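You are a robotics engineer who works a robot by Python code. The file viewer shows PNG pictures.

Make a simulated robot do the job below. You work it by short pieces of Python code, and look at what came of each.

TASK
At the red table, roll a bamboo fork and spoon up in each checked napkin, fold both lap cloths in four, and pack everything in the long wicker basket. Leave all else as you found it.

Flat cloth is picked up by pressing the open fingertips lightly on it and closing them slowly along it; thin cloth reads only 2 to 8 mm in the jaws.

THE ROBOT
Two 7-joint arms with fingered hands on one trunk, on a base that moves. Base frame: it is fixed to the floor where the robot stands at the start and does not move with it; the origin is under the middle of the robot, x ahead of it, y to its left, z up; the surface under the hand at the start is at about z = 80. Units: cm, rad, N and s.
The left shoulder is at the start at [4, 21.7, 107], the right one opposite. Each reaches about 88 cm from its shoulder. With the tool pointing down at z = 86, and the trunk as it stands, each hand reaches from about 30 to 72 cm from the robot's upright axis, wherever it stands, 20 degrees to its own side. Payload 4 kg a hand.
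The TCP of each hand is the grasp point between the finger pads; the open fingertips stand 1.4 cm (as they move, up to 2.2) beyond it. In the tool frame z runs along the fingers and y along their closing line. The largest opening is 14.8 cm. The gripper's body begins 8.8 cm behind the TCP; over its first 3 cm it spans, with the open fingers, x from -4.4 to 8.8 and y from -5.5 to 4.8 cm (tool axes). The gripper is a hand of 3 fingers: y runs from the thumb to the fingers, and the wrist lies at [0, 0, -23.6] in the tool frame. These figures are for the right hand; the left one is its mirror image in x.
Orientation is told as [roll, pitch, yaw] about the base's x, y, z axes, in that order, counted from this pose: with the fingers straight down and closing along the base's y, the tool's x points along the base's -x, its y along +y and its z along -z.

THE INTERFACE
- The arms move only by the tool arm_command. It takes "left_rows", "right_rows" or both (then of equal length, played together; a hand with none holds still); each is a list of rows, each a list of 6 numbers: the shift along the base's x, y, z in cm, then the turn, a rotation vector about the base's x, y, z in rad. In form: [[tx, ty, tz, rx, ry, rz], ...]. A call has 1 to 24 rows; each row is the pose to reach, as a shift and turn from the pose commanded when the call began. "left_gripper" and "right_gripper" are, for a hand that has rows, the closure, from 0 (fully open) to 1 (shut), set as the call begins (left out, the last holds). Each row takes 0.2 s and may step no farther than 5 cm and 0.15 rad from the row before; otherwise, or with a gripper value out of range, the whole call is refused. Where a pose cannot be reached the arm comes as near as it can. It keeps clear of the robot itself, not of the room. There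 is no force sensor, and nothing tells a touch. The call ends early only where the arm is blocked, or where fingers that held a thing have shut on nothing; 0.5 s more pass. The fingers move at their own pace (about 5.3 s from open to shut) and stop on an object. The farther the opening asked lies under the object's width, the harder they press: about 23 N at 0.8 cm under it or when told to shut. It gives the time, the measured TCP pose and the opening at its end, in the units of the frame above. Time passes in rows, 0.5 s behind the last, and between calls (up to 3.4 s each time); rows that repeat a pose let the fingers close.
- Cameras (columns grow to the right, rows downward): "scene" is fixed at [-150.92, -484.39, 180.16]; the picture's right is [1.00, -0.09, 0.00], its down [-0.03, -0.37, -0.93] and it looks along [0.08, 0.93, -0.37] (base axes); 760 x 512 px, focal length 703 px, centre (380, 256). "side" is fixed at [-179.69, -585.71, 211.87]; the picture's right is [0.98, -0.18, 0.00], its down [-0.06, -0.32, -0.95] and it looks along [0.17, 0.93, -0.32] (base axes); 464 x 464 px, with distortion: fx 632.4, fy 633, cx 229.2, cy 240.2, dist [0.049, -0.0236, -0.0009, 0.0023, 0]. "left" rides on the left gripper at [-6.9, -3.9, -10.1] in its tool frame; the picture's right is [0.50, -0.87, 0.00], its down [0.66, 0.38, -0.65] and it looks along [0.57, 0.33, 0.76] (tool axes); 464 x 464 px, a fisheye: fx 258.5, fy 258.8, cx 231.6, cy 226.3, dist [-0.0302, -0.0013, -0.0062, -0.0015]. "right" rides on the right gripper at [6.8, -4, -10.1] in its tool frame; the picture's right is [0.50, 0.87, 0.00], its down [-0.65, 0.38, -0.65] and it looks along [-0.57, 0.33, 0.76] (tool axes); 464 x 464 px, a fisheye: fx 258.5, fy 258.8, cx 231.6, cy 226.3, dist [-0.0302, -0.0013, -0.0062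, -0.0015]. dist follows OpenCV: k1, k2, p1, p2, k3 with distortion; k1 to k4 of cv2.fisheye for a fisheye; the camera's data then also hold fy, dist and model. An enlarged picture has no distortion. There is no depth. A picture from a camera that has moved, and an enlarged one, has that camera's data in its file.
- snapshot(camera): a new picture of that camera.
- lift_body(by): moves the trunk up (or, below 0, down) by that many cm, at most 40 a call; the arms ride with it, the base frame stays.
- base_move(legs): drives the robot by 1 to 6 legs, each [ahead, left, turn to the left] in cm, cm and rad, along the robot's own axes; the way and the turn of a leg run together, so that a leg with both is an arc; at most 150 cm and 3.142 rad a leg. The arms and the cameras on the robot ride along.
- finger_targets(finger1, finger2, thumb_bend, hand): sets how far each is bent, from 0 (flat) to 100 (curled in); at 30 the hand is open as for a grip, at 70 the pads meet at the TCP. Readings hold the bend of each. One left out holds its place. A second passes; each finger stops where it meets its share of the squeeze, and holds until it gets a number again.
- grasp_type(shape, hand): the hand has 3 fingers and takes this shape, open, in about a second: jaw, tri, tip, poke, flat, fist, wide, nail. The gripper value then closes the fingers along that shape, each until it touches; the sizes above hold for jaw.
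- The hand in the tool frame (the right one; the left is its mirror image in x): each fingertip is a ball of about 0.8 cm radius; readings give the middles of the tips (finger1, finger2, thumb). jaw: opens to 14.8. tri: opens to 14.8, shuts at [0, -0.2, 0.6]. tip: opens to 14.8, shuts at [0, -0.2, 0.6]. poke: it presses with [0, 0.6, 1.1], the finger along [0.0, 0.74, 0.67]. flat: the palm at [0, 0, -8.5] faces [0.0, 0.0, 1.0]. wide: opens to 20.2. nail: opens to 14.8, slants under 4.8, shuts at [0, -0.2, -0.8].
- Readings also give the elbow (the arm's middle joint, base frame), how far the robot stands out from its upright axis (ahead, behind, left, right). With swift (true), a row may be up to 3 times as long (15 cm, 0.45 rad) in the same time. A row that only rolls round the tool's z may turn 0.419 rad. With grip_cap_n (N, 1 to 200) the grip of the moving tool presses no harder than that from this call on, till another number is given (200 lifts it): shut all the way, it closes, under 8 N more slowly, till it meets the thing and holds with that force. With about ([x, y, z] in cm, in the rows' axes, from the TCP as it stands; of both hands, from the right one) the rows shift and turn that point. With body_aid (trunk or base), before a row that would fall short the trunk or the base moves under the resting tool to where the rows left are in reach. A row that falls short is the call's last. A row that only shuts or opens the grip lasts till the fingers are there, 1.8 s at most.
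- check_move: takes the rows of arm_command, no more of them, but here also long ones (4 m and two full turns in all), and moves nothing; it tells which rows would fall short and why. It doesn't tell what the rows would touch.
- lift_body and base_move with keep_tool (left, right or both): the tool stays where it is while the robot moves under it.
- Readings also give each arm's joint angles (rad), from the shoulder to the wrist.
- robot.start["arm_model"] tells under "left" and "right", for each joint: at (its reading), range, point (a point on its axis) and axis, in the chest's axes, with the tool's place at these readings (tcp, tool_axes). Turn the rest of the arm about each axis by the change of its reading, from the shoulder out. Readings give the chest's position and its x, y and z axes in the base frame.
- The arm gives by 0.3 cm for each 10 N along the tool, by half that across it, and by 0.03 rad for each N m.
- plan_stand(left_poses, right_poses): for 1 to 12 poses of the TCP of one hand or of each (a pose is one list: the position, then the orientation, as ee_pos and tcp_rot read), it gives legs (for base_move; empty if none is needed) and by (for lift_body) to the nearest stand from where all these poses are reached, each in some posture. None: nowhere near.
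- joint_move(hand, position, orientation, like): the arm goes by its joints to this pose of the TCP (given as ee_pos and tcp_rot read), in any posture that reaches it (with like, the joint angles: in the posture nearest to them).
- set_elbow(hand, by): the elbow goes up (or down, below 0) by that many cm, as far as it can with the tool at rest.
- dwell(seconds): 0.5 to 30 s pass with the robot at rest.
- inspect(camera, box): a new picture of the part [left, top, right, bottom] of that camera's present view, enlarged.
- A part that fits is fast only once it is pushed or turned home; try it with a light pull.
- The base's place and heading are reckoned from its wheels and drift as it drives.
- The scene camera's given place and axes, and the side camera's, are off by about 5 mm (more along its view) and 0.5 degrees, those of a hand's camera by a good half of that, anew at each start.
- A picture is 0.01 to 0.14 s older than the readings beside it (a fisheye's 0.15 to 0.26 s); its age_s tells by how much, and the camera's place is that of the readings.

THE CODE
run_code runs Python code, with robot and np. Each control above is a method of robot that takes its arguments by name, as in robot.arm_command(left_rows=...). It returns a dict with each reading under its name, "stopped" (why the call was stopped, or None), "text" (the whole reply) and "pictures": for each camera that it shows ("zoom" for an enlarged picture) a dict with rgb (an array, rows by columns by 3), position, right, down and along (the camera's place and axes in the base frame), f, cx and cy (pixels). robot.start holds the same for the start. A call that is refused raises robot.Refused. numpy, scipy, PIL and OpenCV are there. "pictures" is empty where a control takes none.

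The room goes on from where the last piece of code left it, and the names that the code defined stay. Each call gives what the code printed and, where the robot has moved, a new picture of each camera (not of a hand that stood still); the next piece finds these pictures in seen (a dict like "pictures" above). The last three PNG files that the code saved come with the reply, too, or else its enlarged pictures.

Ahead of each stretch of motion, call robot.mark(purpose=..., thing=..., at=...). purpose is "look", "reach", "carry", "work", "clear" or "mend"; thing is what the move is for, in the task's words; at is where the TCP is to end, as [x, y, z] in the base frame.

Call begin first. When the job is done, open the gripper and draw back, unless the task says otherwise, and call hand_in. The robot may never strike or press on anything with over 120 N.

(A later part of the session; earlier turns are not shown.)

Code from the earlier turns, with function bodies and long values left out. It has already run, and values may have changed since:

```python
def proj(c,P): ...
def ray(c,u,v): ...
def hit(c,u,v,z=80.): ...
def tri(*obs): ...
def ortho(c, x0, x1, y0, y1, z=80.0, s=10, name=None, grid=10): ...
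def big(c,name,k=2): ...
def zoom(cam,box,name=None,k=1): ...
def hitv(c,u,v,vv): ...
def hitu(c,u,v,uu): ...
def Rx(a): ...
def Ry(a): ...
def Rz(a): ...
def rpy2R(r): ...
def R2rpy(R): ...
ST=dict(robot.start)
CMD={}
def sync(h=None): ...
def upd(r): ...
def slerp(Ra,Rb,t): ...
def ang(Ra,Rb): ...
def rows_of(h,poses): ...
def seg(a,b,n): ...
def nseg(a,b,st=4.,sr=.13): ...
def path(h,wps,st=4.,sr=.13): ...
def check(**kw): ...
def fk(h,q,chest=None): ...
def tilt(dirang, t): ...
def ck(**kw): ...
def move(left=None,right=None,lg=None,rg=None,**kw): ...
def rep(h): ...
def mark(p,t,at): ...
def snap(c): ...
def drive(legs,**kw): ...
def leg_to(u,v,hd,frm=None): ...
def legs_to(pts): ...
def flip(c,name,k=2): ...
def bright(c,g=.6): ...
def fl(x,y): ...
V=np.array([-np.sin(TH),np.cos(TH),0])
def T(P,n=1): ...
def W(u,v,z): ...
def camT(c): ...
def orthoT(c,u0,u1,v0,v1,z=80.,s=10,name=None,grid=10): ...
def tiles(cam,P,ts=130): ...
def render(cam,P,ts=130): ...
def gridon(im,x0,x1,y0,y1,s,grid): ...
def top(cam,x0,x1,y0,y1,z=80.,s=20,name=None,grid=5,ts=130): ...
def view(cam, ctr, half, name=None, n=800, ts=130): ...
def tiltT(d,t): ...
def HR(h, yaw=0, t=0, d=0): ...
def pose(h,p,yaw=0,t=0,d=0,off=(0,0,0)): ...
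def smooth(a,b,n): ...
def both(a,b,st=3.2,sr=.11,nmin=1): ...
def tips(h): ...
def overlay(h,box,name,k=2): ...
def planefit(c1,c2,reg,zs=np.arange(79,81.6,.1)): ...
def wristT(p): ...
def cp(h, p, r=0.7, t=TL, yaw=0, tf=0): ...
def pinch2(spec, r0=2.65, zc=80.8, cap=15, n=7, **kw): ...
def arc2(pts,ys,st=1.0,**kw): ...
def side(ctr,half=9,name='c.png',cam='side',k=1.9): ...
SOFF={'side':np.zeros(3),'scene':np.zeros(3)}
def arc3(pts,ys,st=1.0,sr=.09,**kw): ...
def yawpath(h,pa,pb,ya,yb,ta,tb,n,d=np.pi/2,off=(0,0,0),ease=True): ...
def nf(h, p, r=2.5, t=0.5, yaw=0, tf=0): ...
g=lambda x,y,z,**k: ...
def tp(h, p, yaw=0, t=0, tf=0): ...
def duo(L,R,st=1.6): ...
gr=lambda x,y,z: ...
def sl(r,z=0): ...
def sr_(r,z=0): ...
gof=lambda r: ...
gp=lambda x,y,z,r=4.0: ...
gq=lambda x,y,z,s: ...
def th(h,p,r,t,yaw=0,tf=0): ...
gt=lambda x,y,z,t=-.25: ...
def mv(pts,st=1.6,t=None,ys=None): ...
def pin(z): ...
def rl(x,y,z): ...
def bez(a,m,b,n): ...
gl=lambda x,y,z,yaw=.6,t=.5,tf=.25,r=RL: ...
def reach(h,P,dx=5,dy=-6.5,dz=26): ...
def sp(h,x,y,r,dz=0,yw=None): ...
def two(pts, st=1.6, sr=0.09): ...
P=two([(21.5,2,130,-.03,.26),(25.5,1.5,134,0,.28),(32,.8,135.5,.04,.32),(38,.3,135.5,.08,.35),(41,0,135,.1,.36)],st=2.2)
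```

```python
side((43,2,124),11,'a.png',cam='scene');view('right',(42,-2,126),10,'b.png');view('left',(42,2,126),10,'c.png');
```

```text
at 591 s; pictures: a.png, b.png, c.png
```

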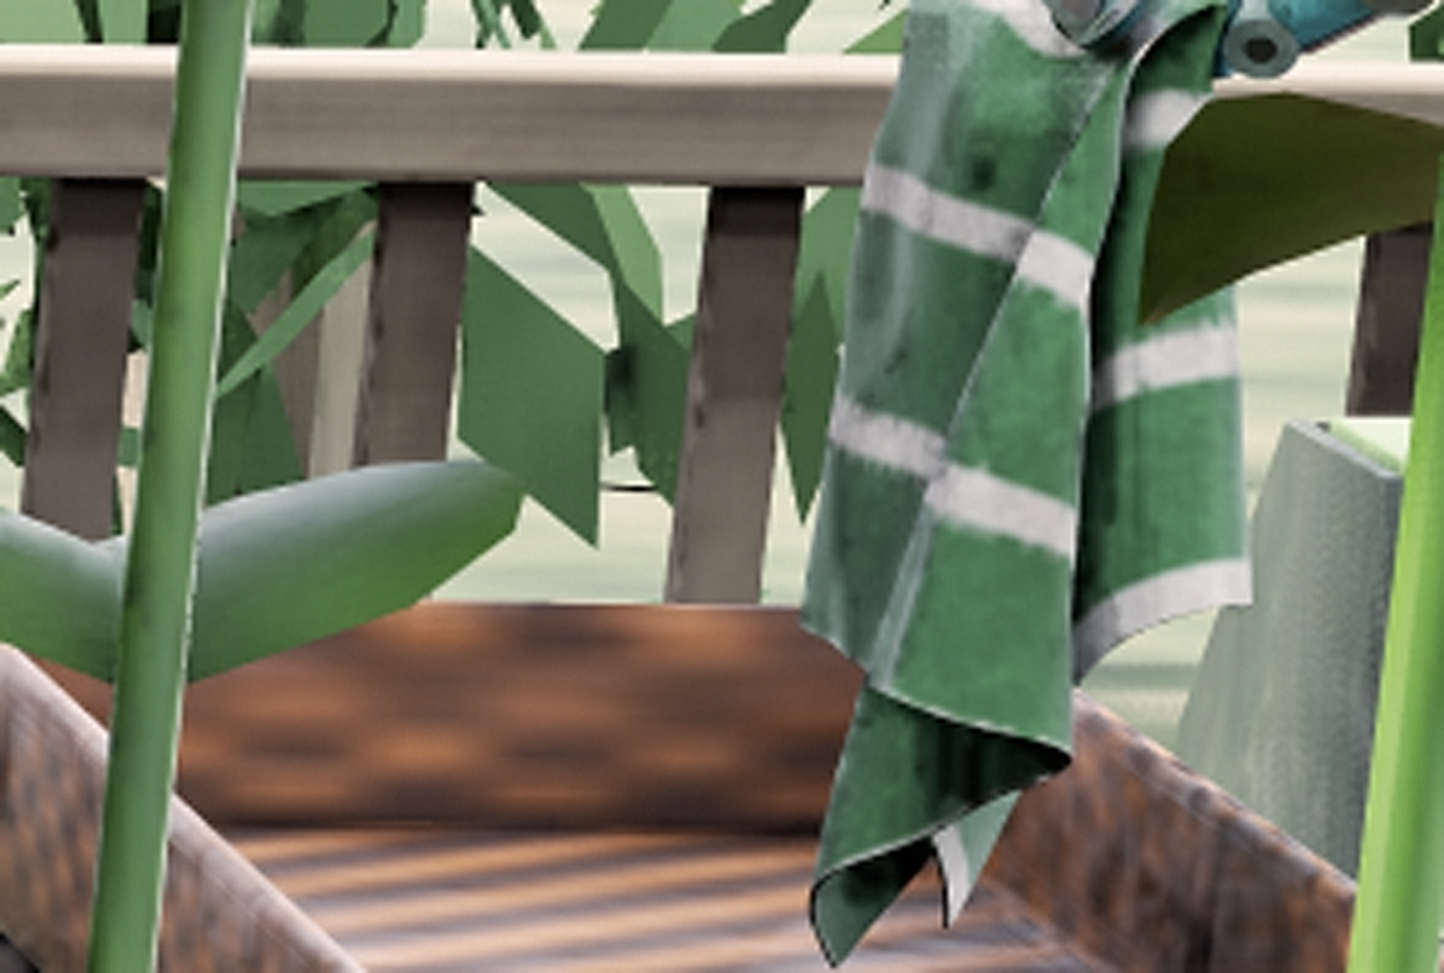

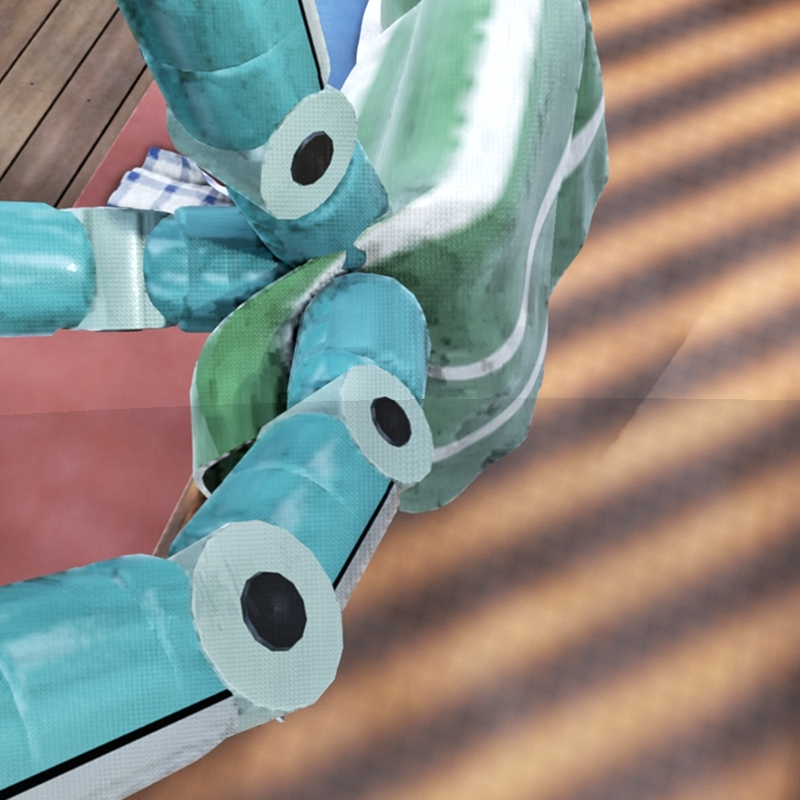

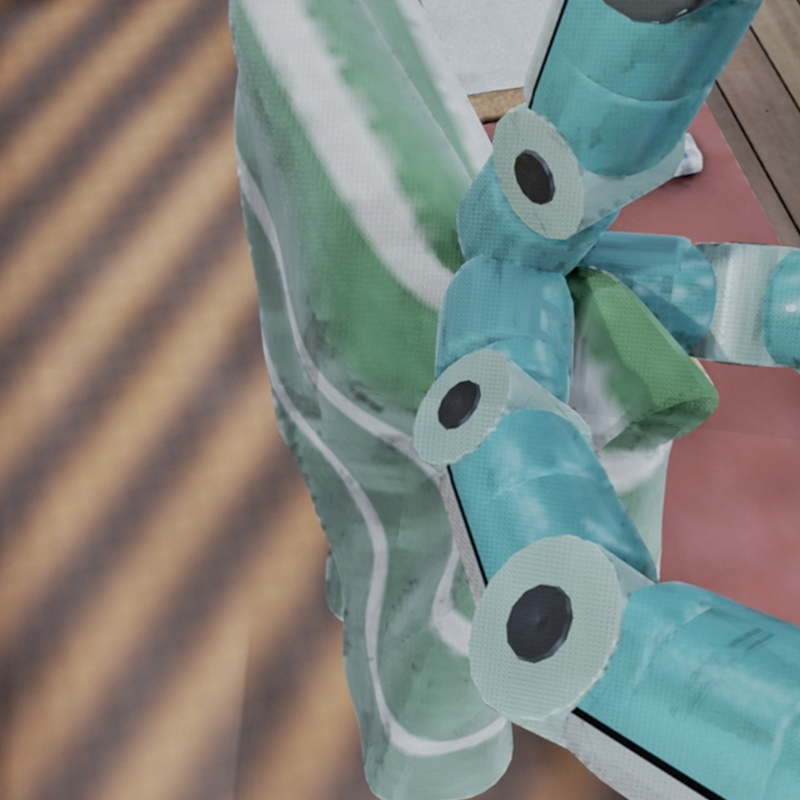

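```python
def dia(L,phi,psi,oL,oR,d=10.0):
    L=np.array(L,float);R=L+d*np.array([np.cos(phi)*np.sin(psi),-np.cos(phi)*np.cos(psi),-np.sin(phi)])
    return cp('left',L,.9,t=oL[0],yaw=oL[1],tf=oL[2]),cp('right',R-[.5,0,0],.9,t=oR[0],yaw=oR[1],tf=oR[2])
K=[dia((41,2,136.5),.3,.2,(.66,.45,.12),(.83,-.34,.11)),dia((41.5,-3,137),.7,.33,(.53,.57,.16),(.95,-.3,.13)),dia((41.5,-8,137),1.05,.45,(.42,.68,.2),(1.05,-.25,.15))]
P=duo([k[0] for k in K],[k[1] for k in K],1.5)
print(len(P['left']),ck(**P))
mark('mend','green lap cloth',K[-1][0][0])
move(**P)
for h in('left','right'):
    t_=tips(h);print(t_,np.linalg.norm(t_[0]-t_[1]))
side((43,-8,125),15,'a.png',cam='scene');side((43,-8,125),16,'b.png');view('right',(42,-8,125),13,'c.png');
```

```text
11 ['every row is in reach']
left tcp [ 41.6  -8.4 137.6] err [-0.04  0.21 -0.13] 0.004 w 0.0 elbow [ 10.1  11.4 149.3] q [2.039, 0.084, -1.655, 0.74, -1.855, 1.716, -0.754]
right tcp [ 43.1 -12.9 129.1] err [-0.03  0.19  0.1 ] 0.008 w 0.0 elbow [ 11.3 -42.1 131.7] q [1.489, 0.347, -1.012, 0.956, -1.635, 1.344, -1.323]
[[ 42.17  -8.11 137.43]
 [ 40.94  -8.68 136.64]
 [ 42.12  -9.08 137.31]] 1.569044295104521
[[ 44.48 -12.82 128.53]
 [ 42.84 -12.54 128.48]
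 [ 43.28 -11.99 129.3 ]] 1.6644819013735117
at 595 s; pictures: scene, right, left, side, a.png, b.png, c.png
```

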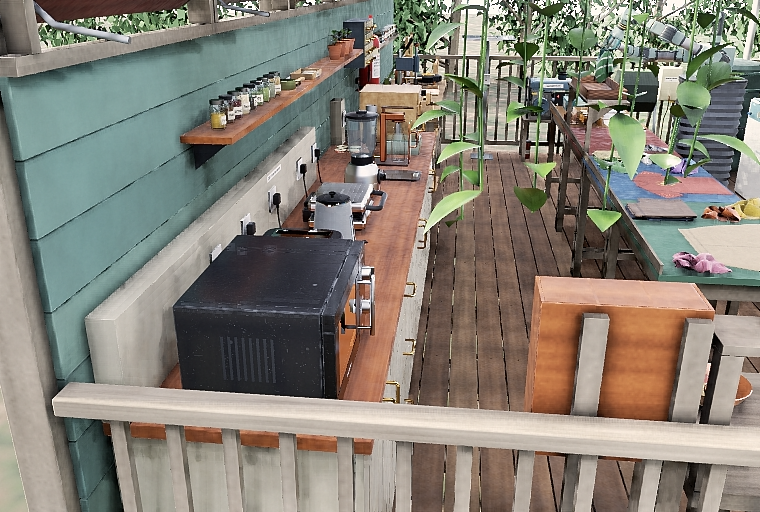

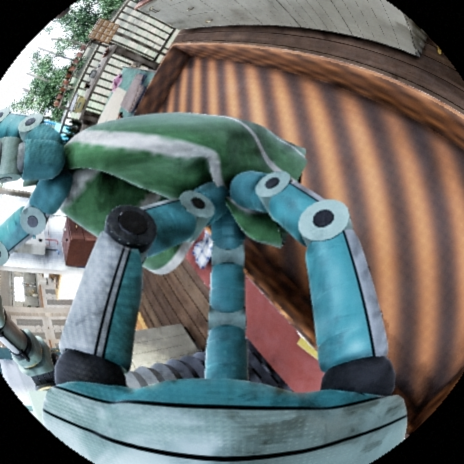

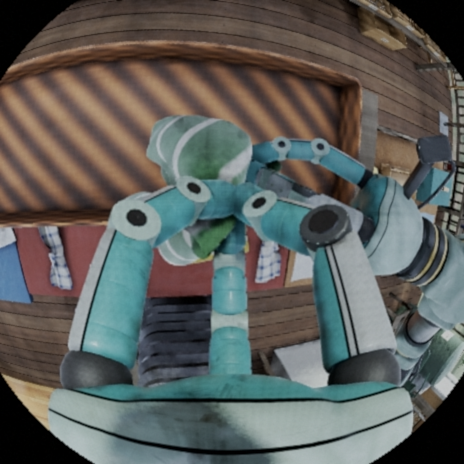

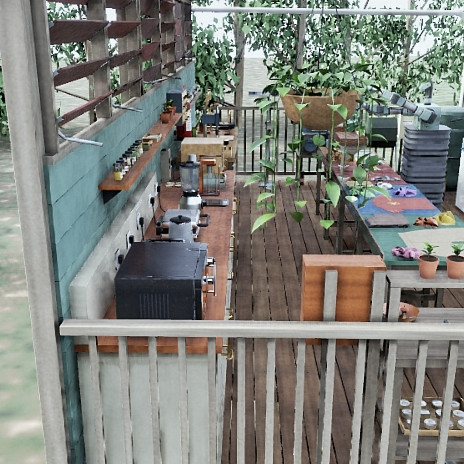

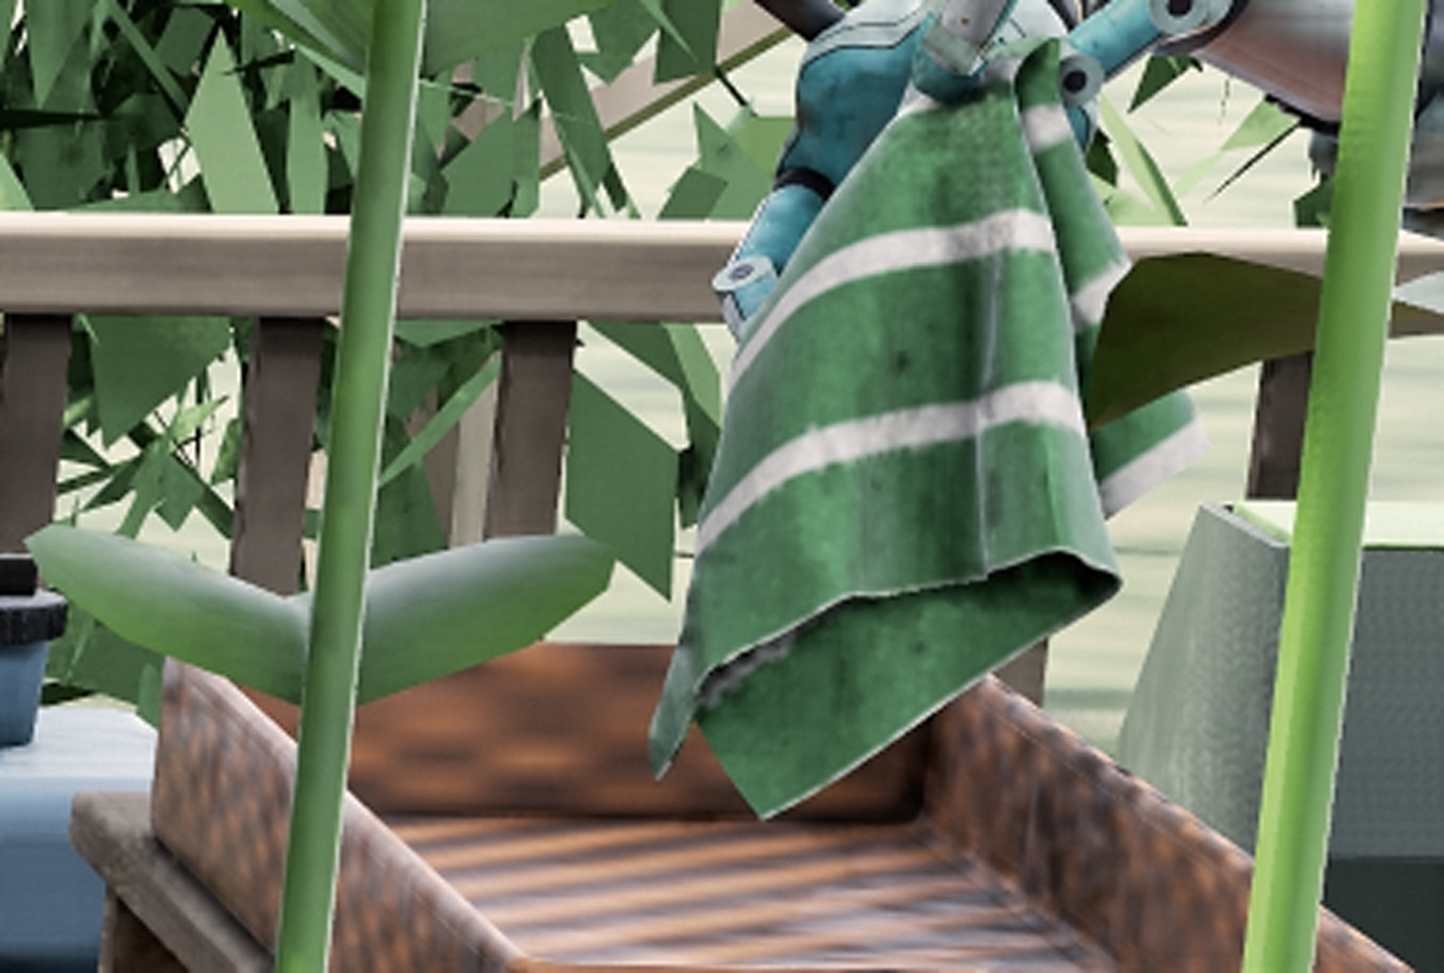

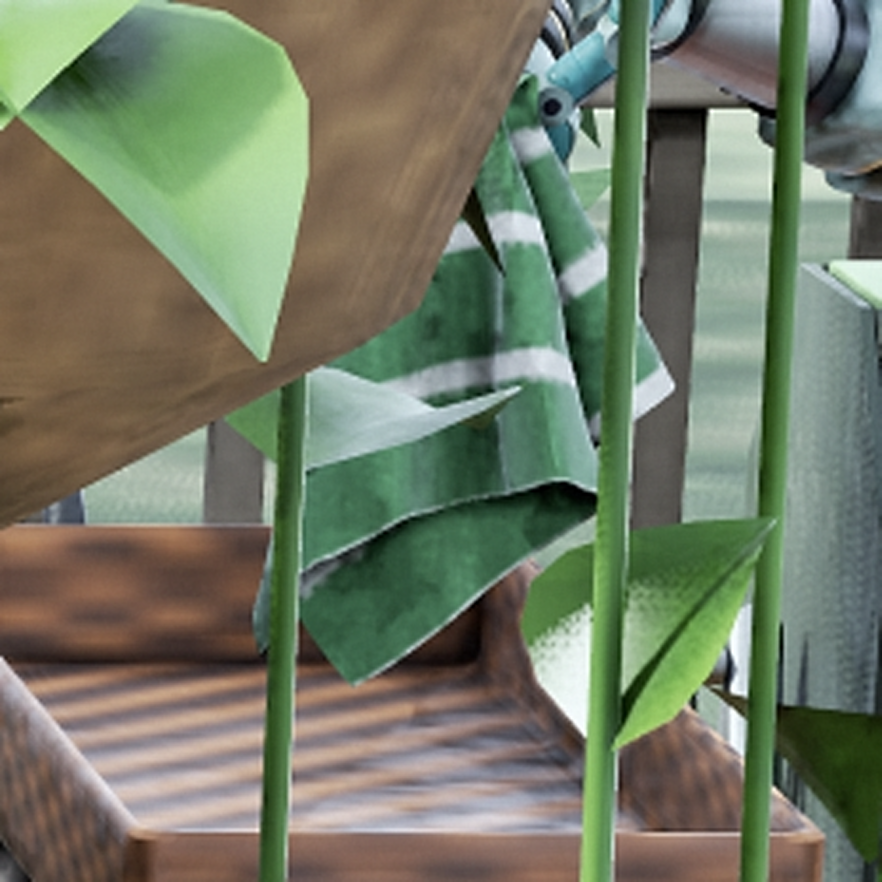

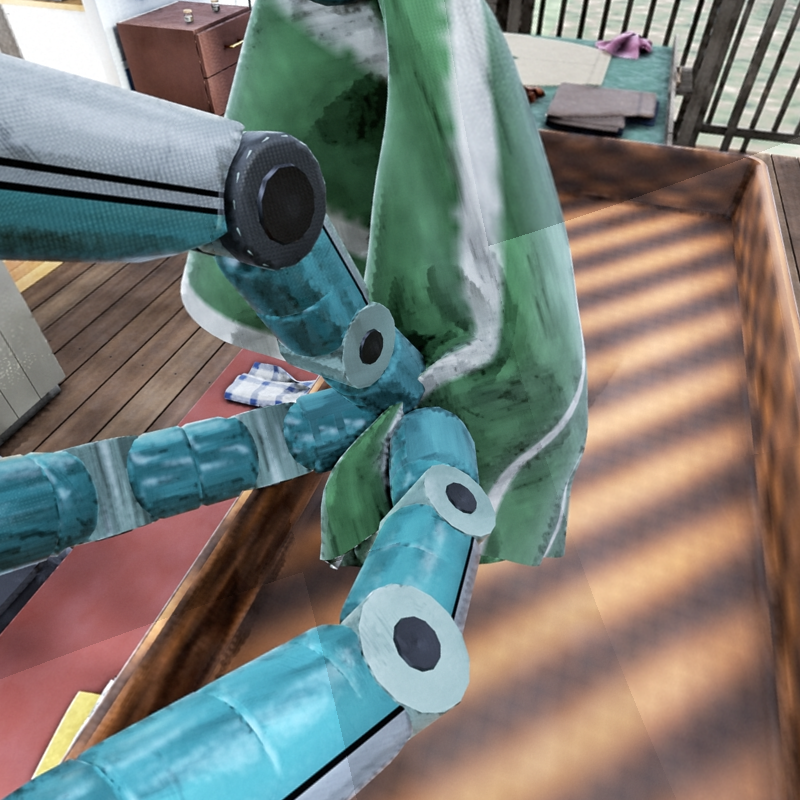

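```python
cs=side((43,-8,125),15,'a.png',cam='scene');cR=view('right',(42,-8,125),13);cL=view('left',(42,-8,122),12,'b.png')
print(SOFF)
cs=dict(cs);cs['position']=np.array(cs['position'])-SOFF['scene']
def onY(c,u,v,Y):
    d=ray(c,u,v);p=np.array(c['position']);s=(Y-T(p,3)[1])/(d@V);return T(p+s*d).tolist()
for n_,uv in dict(pinchL=(1020,70),outerfar=(658,778),innerfar=(765,818),tubefar=(1120,583),tubenear=(1207,445),rimfar=(165,660),floorR=(920,820)).items():
    print(n_,[onY(cs,uv[0]/1.9,uv[1]/1.9,Y) for Y in((-14,-8,-2) if n_ not in('rimfar','floorR') else(-33,))])
print(tri((cs,658/1.9,778/1.9),(cR,566,556)),T(tri((cs,658/1.9,778/1.9),(cR,566,556))[0]))
view('right',(43,-10,119),7,'c.png');
```

```text
{'side': array([ 6.73227324, -3.38010797, -0.98471588]), 'scene': array([0., 0., 0.])}
pinchL [[34.7, -14.0, 136.1], [35.8, -8.0, 136.7], [36.8, -2.0, 137.2]]
outerfar [[42.8, -14.0, 115.8], [43.7, -8.0, 116.6], [44.7, -2.0, 117.3]]
innerfar [[39.6, -14.0, 114.7], [40.6, -8.0, 115.5], [41.5, -2.0, 116.3]]
tubefar [[30.2, -14.0, 121.6], [31.3, -8.0, 122.3], [32.4, -2.0, 123.1]]
tubenear [[28.2, -14.0, 125.6], [29.3, -8.0, 126.3], [30.4, -2.0, 126.9]]
rimfar [[55.0, -33.0, 116.6]]
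floorR [[31.9, -33.0, 112.2]]
(array([ 28.21, -23.  , 116.85]), array([2.37, 2.37])) [ 46.4  -6.2 116.8]
at 595 s; pictures: a.png, b.png, c.png
```

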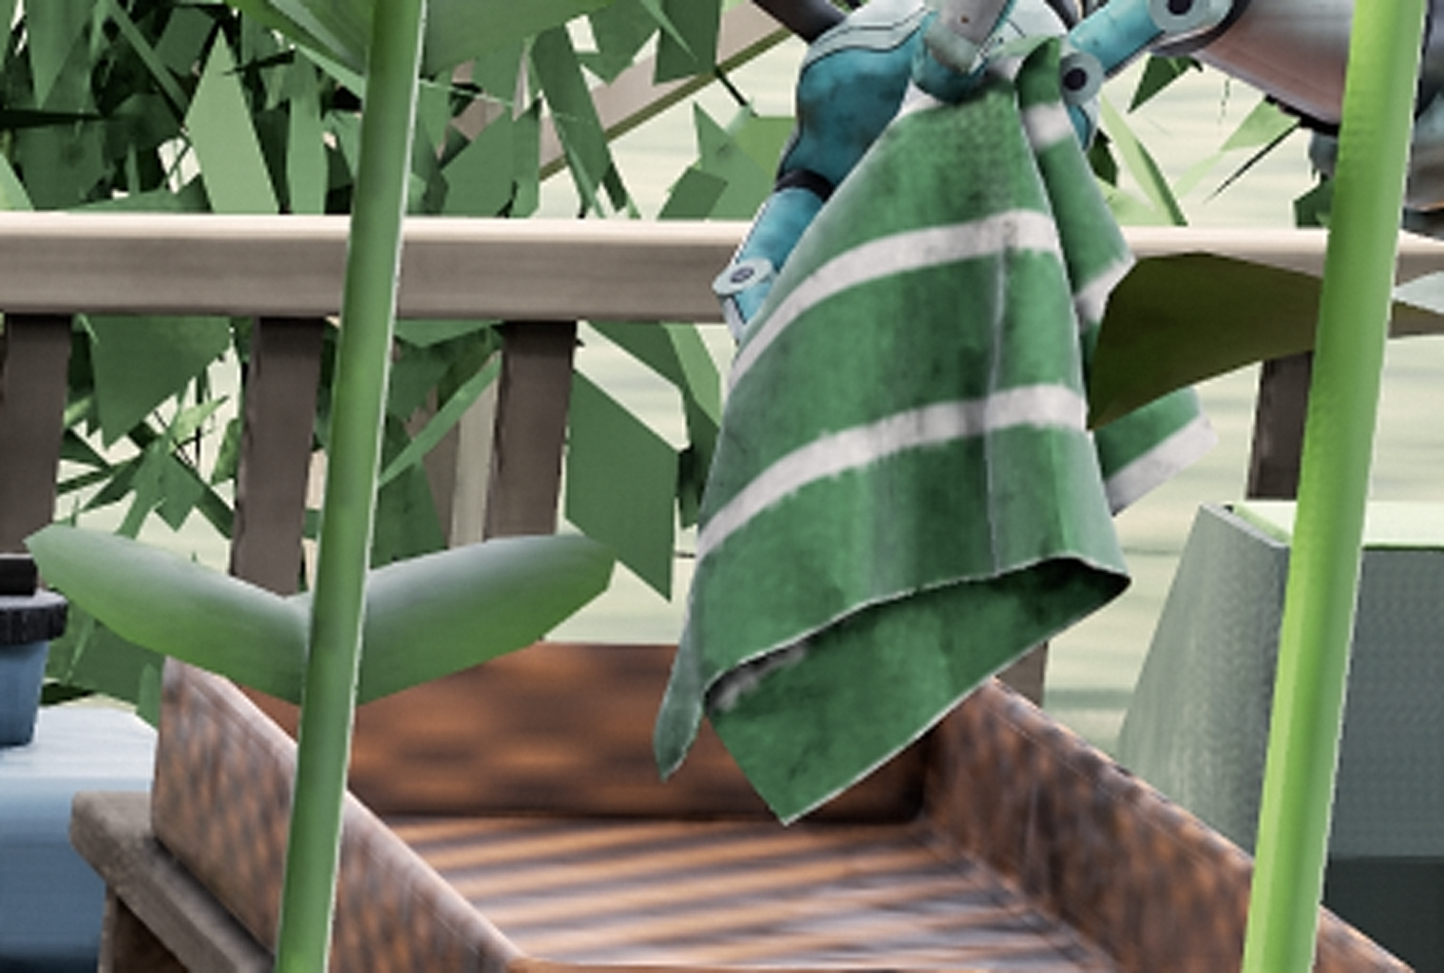

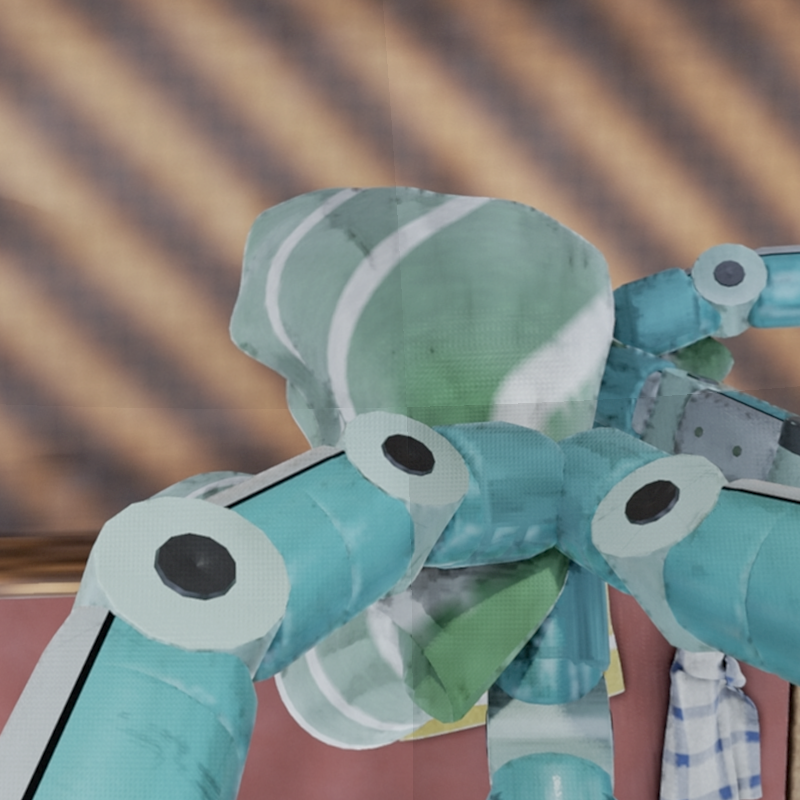

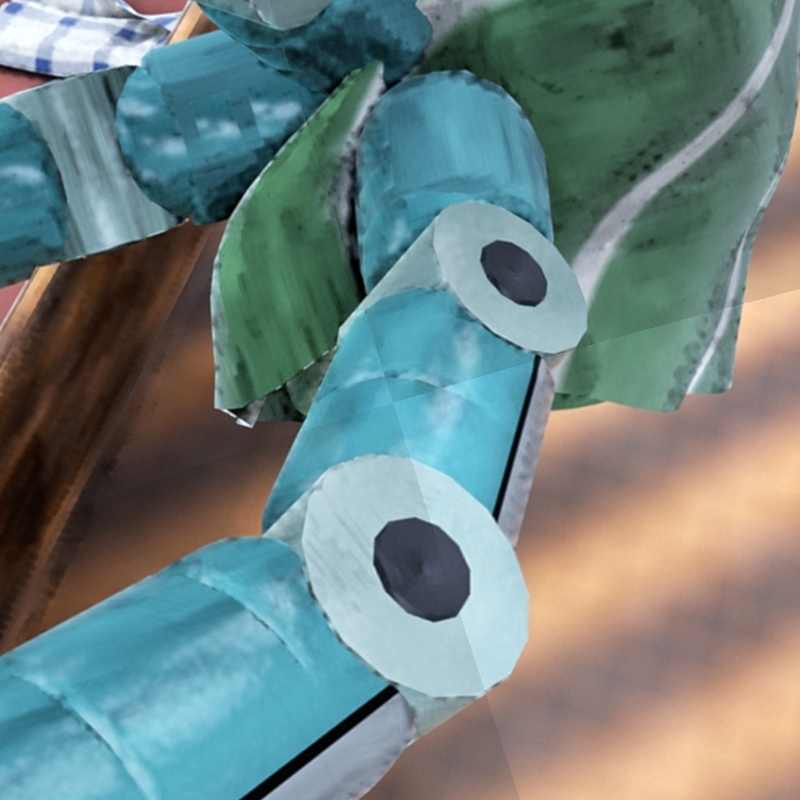

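```python
K=[dia((37,-6.5,139.3),1.0,.38,(.45,.62,.2),(1.02,-.25,.13)),dia((31,-4,139),.92,.28,(.5,.52,.14),(.98,-.25,.08)),dia((26,-1.5,135.5),.82,.18,(.56,.42,.06),(.94,-.25,.02)),dia((25.5,-.5,129.5),.75,.12,(.6,.36,0),(.9,-.25,-.03))]
P=duo([k[0] for k in K],[k[1] for k in K],1.9)
print(len(P['left']),ck(**P))
mark('mend','green lap cloth',K[-1][0][0])
move(**P)
for h in('left','right'):
    t_=tips(h);print(t_,np.linalg.norm(t_[0]-t_[1]))
side((25,-3,119),15,'a.png',cam='scene');side((28,-3,119),16,'b.png');view('right',(26,-3,117),13,'c.png');
```

```text
15 ['every row is in reach']
left tcp [ 25.5  -0.7 130.3] err [0.02 0.13 0.02] 0.005 w 0.0 elbow [  5.7  33.9 141.1] q [1.836, 0.738, -1.414, 1.752, -1.677, 1.501, -0.562]
right tcp [ 25.9  -8.  123.4] err [ 0.    0.05 -0.02] 0.006 w 0.0 elbow [  8.3 -48.3 127.2] q [1.346, 0.532, -1.07, 1.785, -1.888, 1.286, -0.513]
[[ 26.16  -0.62 130.01]
 [ 24.72  -0.91 129.45]
 [ 25.79  -1.51 130.15]] 1.572036895241332
[[ 27.15  -7.97 122.54]
 [ 25.51  -7.68 122.79]
 [ 26.11  -7.13 123.59]] 1.684102134669982
at 600 s; pictures: scene, right, left, side, a.png, b.png, c.png
```

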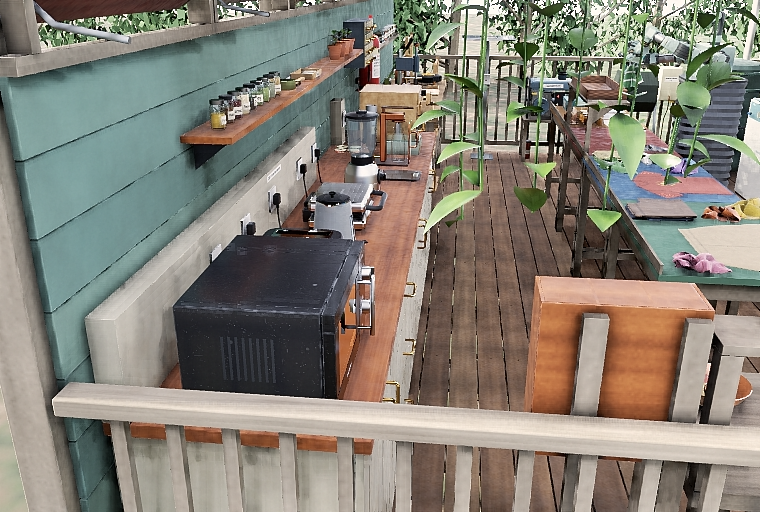

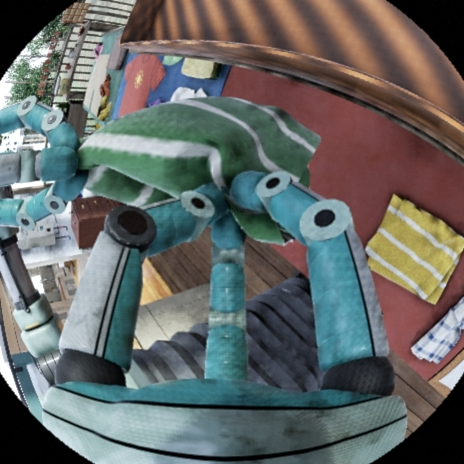

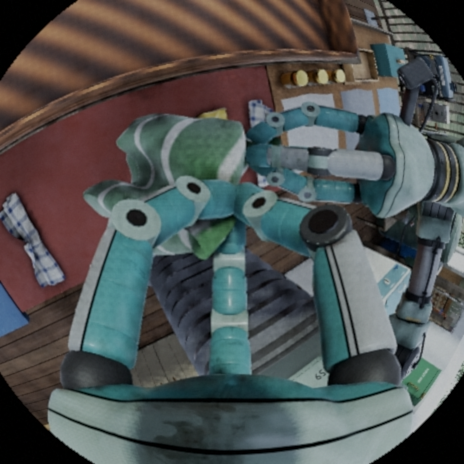

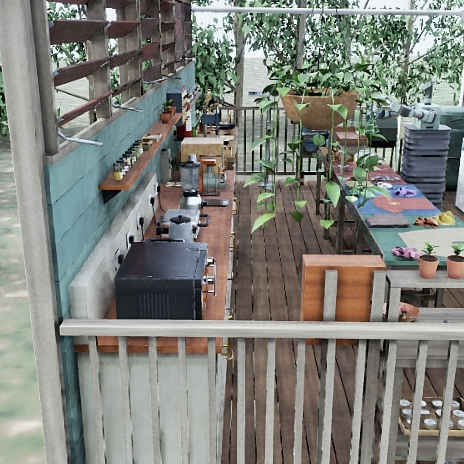

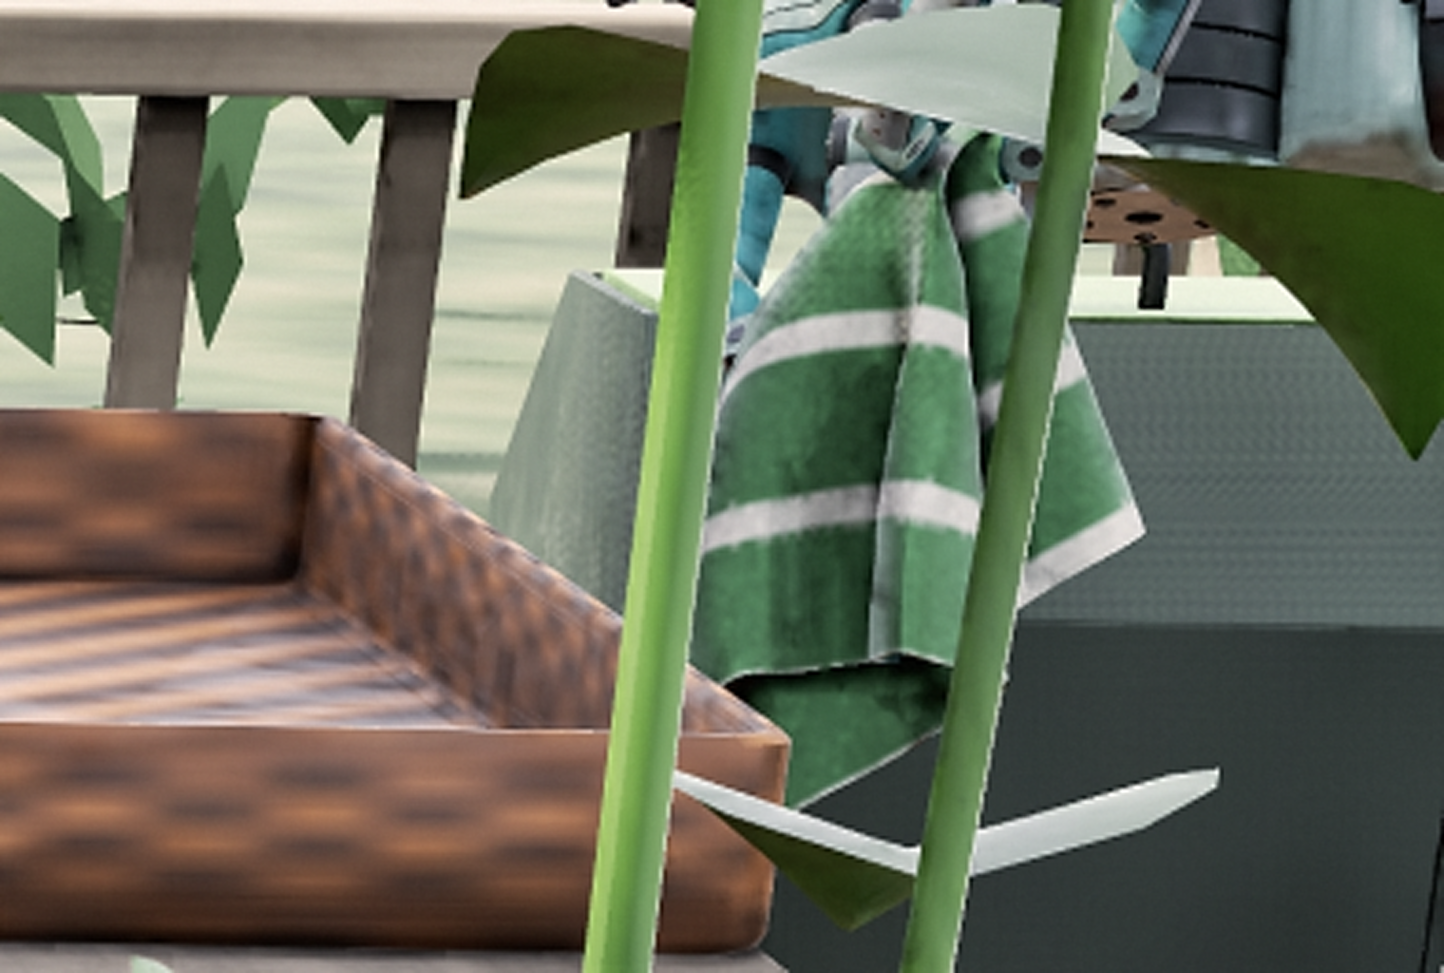

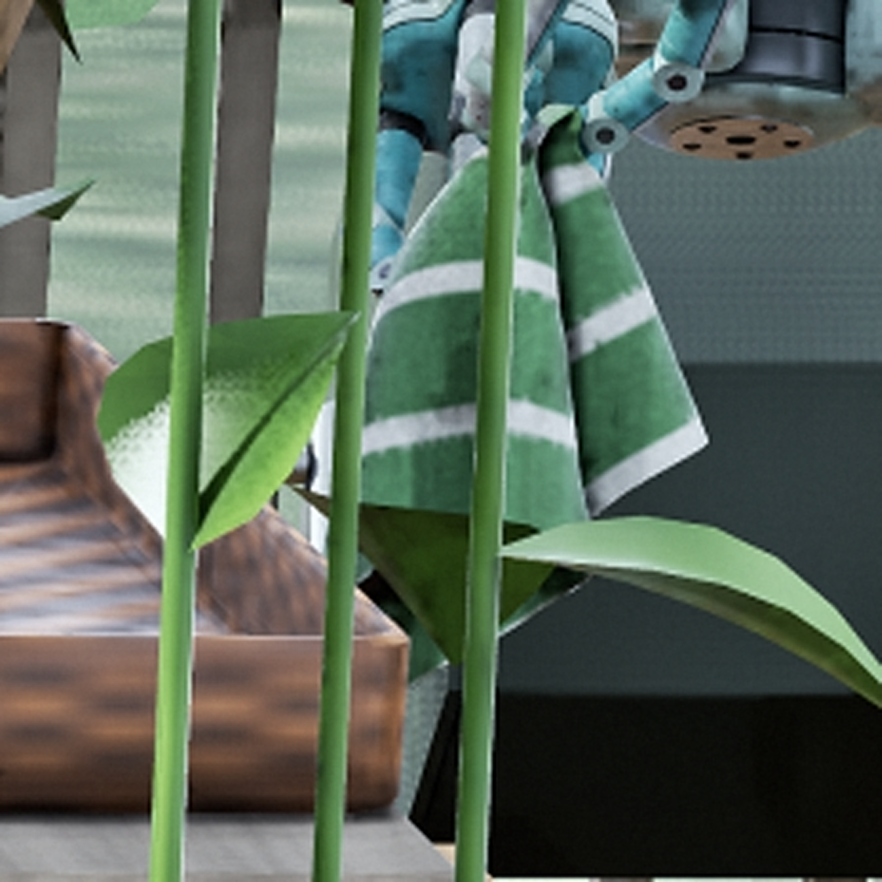

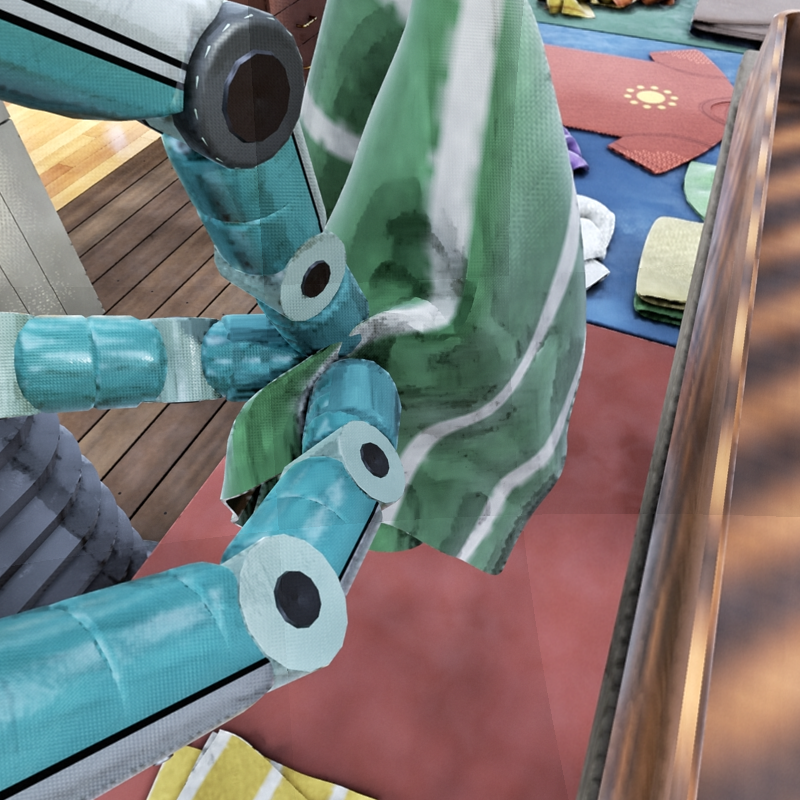

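```python
K=[dia((33,1,128.3),.72,.1,(.62,.36,0),(.9,-.3,0)),dia((39.5,2.5,126),.55,.08,(.66,.38,.03),(.86,-.36,.03)),dia((45,3.5,122.3),.33,.05,(.72,.42,.08),(.82,-.42,.08))]
P=duo([k[0] for k in K],[k[1] for k in K],1.6)
print(len(P['left']),ck(**P))
mark('carry','green lap cloth',K[-1][0][0])
move(**P)
for h in('left','right'):
    t_=tips(h);print(t_,np.linalg.norm(t_[0]-t_[1]))
side((36,-3,118),12,'a.png',cam='scene');view('left',(40,0,118),13,'b.png');view('right',(40,-3,118),13,'c.png');
```

```text
15 ['every row is in reach']
left tcp [ 44.9   3.4 123. ] err [-0.    0.09 -0.01] 0.005 w 0.0 elbow [ 11.   26.1 135.9] q [1.639, 0.499, -1.412, 0.93, -1.607, 1.377, -1.173]
right tcp [ 44.9  -6.2 119.8] err [0.03 0.1  0.  ] 0.004 w 0.0 elbow [ 12.7 -35.3 130.7] q [1.473, 0.164, -1.175, 0.876, -1.862, 1.236, -0.953]
[[ 45.61   3.49 122.86]
 [ 44.24   3.04 122.12]
 [ 45.27   2.6  123.03]] 1.620802270482117
[[ 46.19  -6.43 119.06]
 [ 44.57  -5.91 119.15]
 [ 45.25  -5.31 119.93]] 1.7037898931499718
at 604 s; pictures: scene, right, left, side, a.png, b.png, c.png
```

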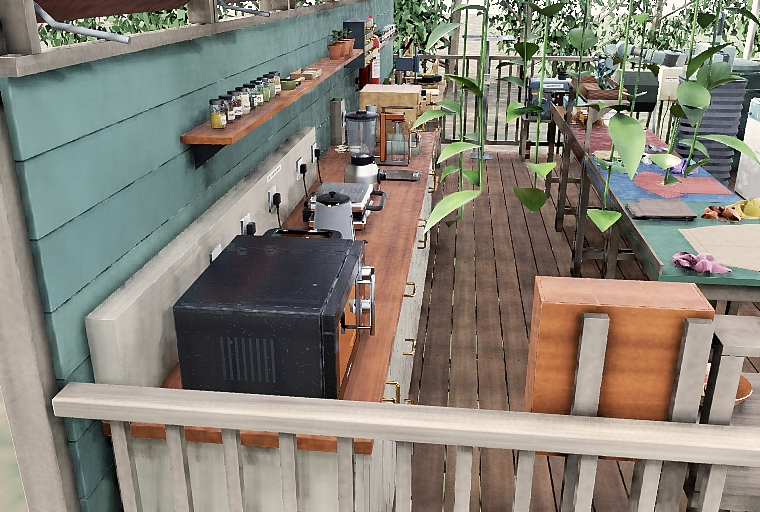

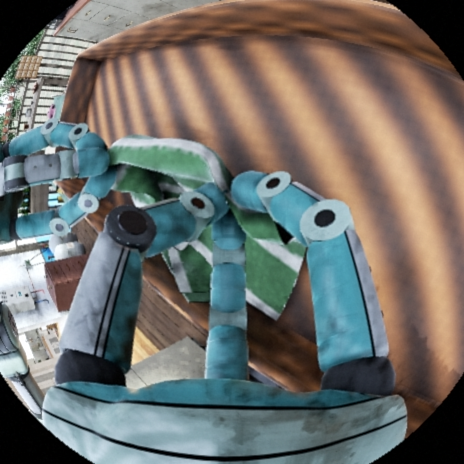

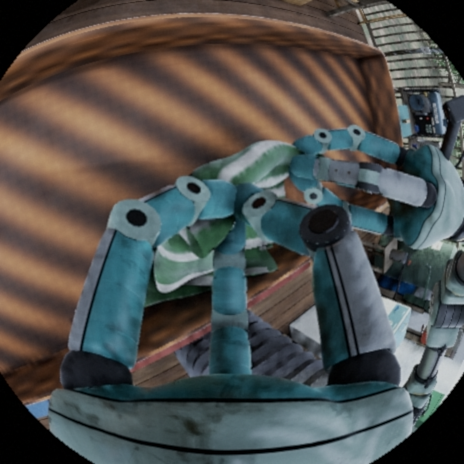

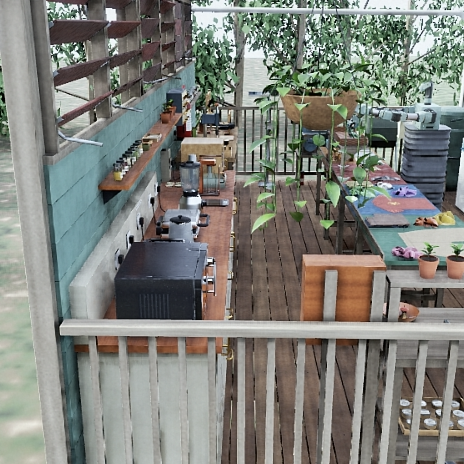

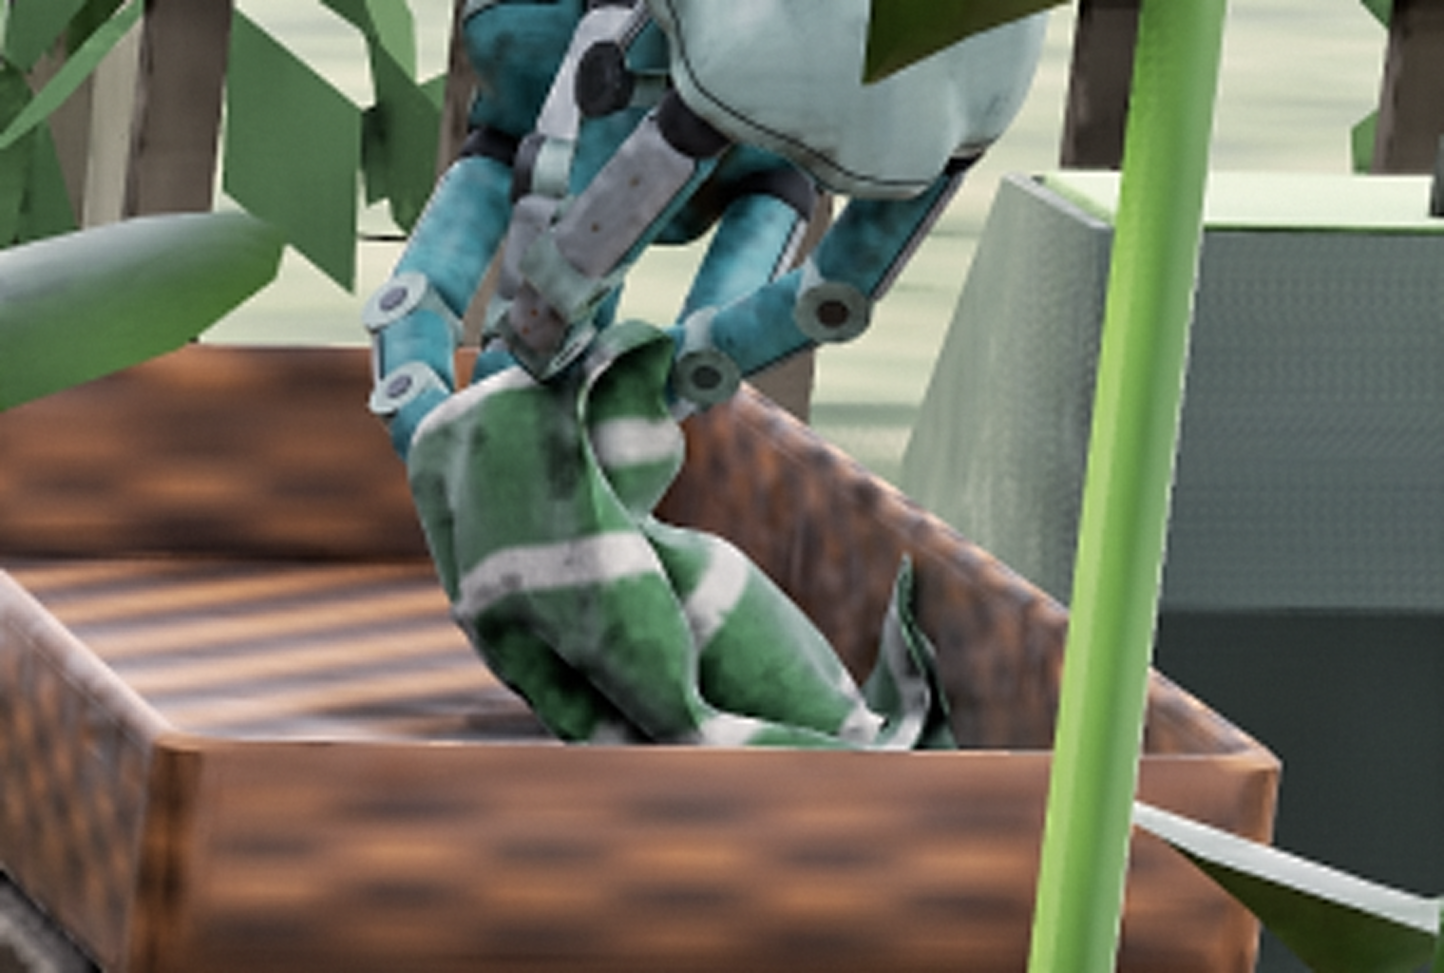

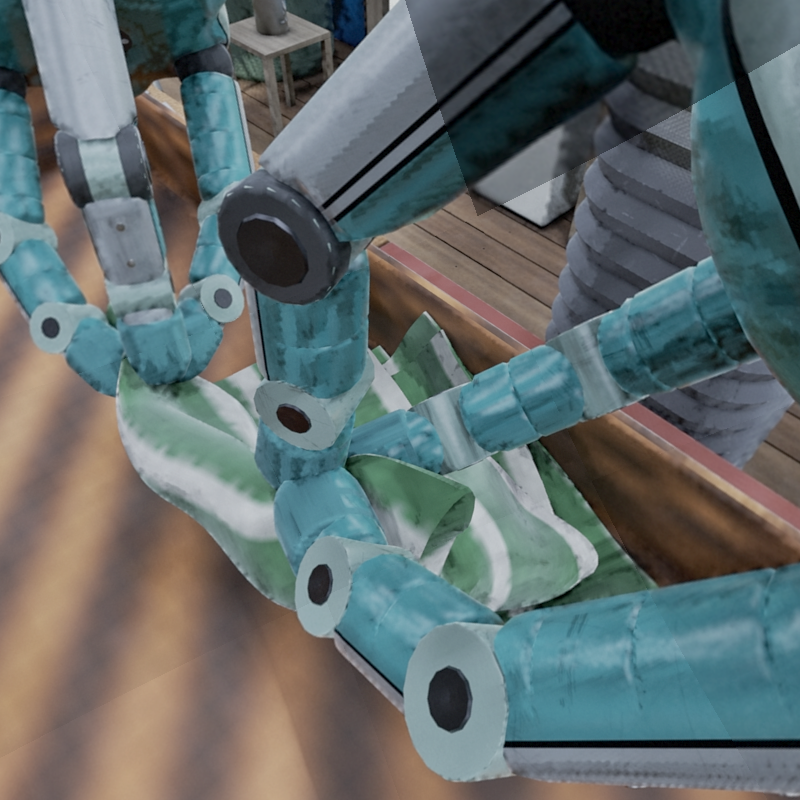

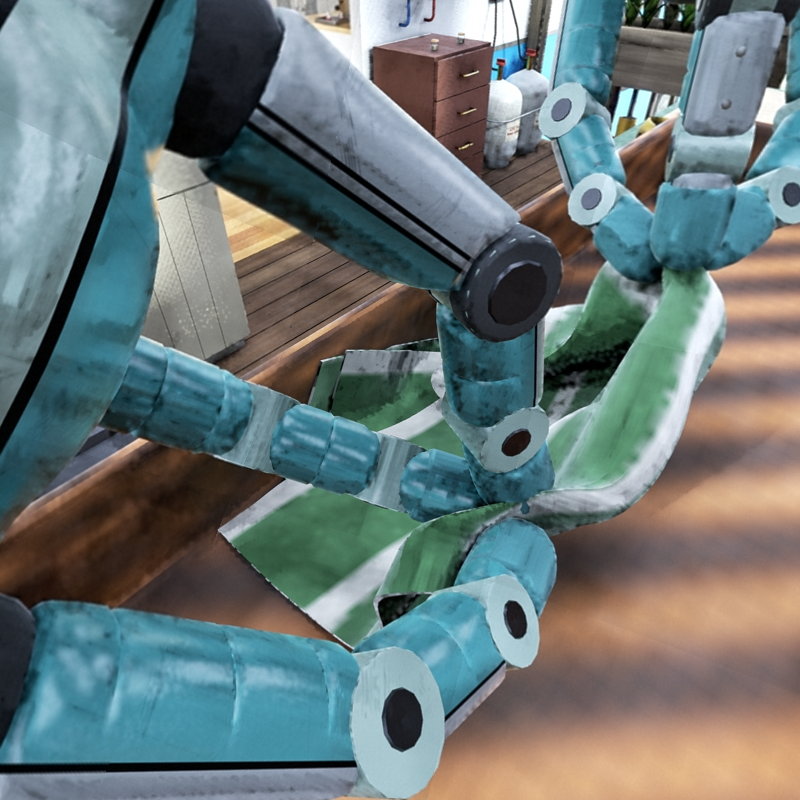

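```python
top('right',32,56,-16,14,z=113,s=30,name='a.png');top('left',32,56,-16,14,z=113,s=30,name='b.png')
cL=view('left',(40,0,118),13);cR=view('right',(40,-3,118),13)
print(T(tri((cL,426,312),(cR,345,351))[0]),tri((cL,426,312),(cR,345,351))[1],T(hit(cR,219,530,112.9)))
side((40,-3,116),10,'c.png');
```

```text
[ 36.6  -2.3 118. ] [0.14 0.14] [ 36.   -8.5 112.9]
at 604 s; pictures: a.png, b.png, c.png
```

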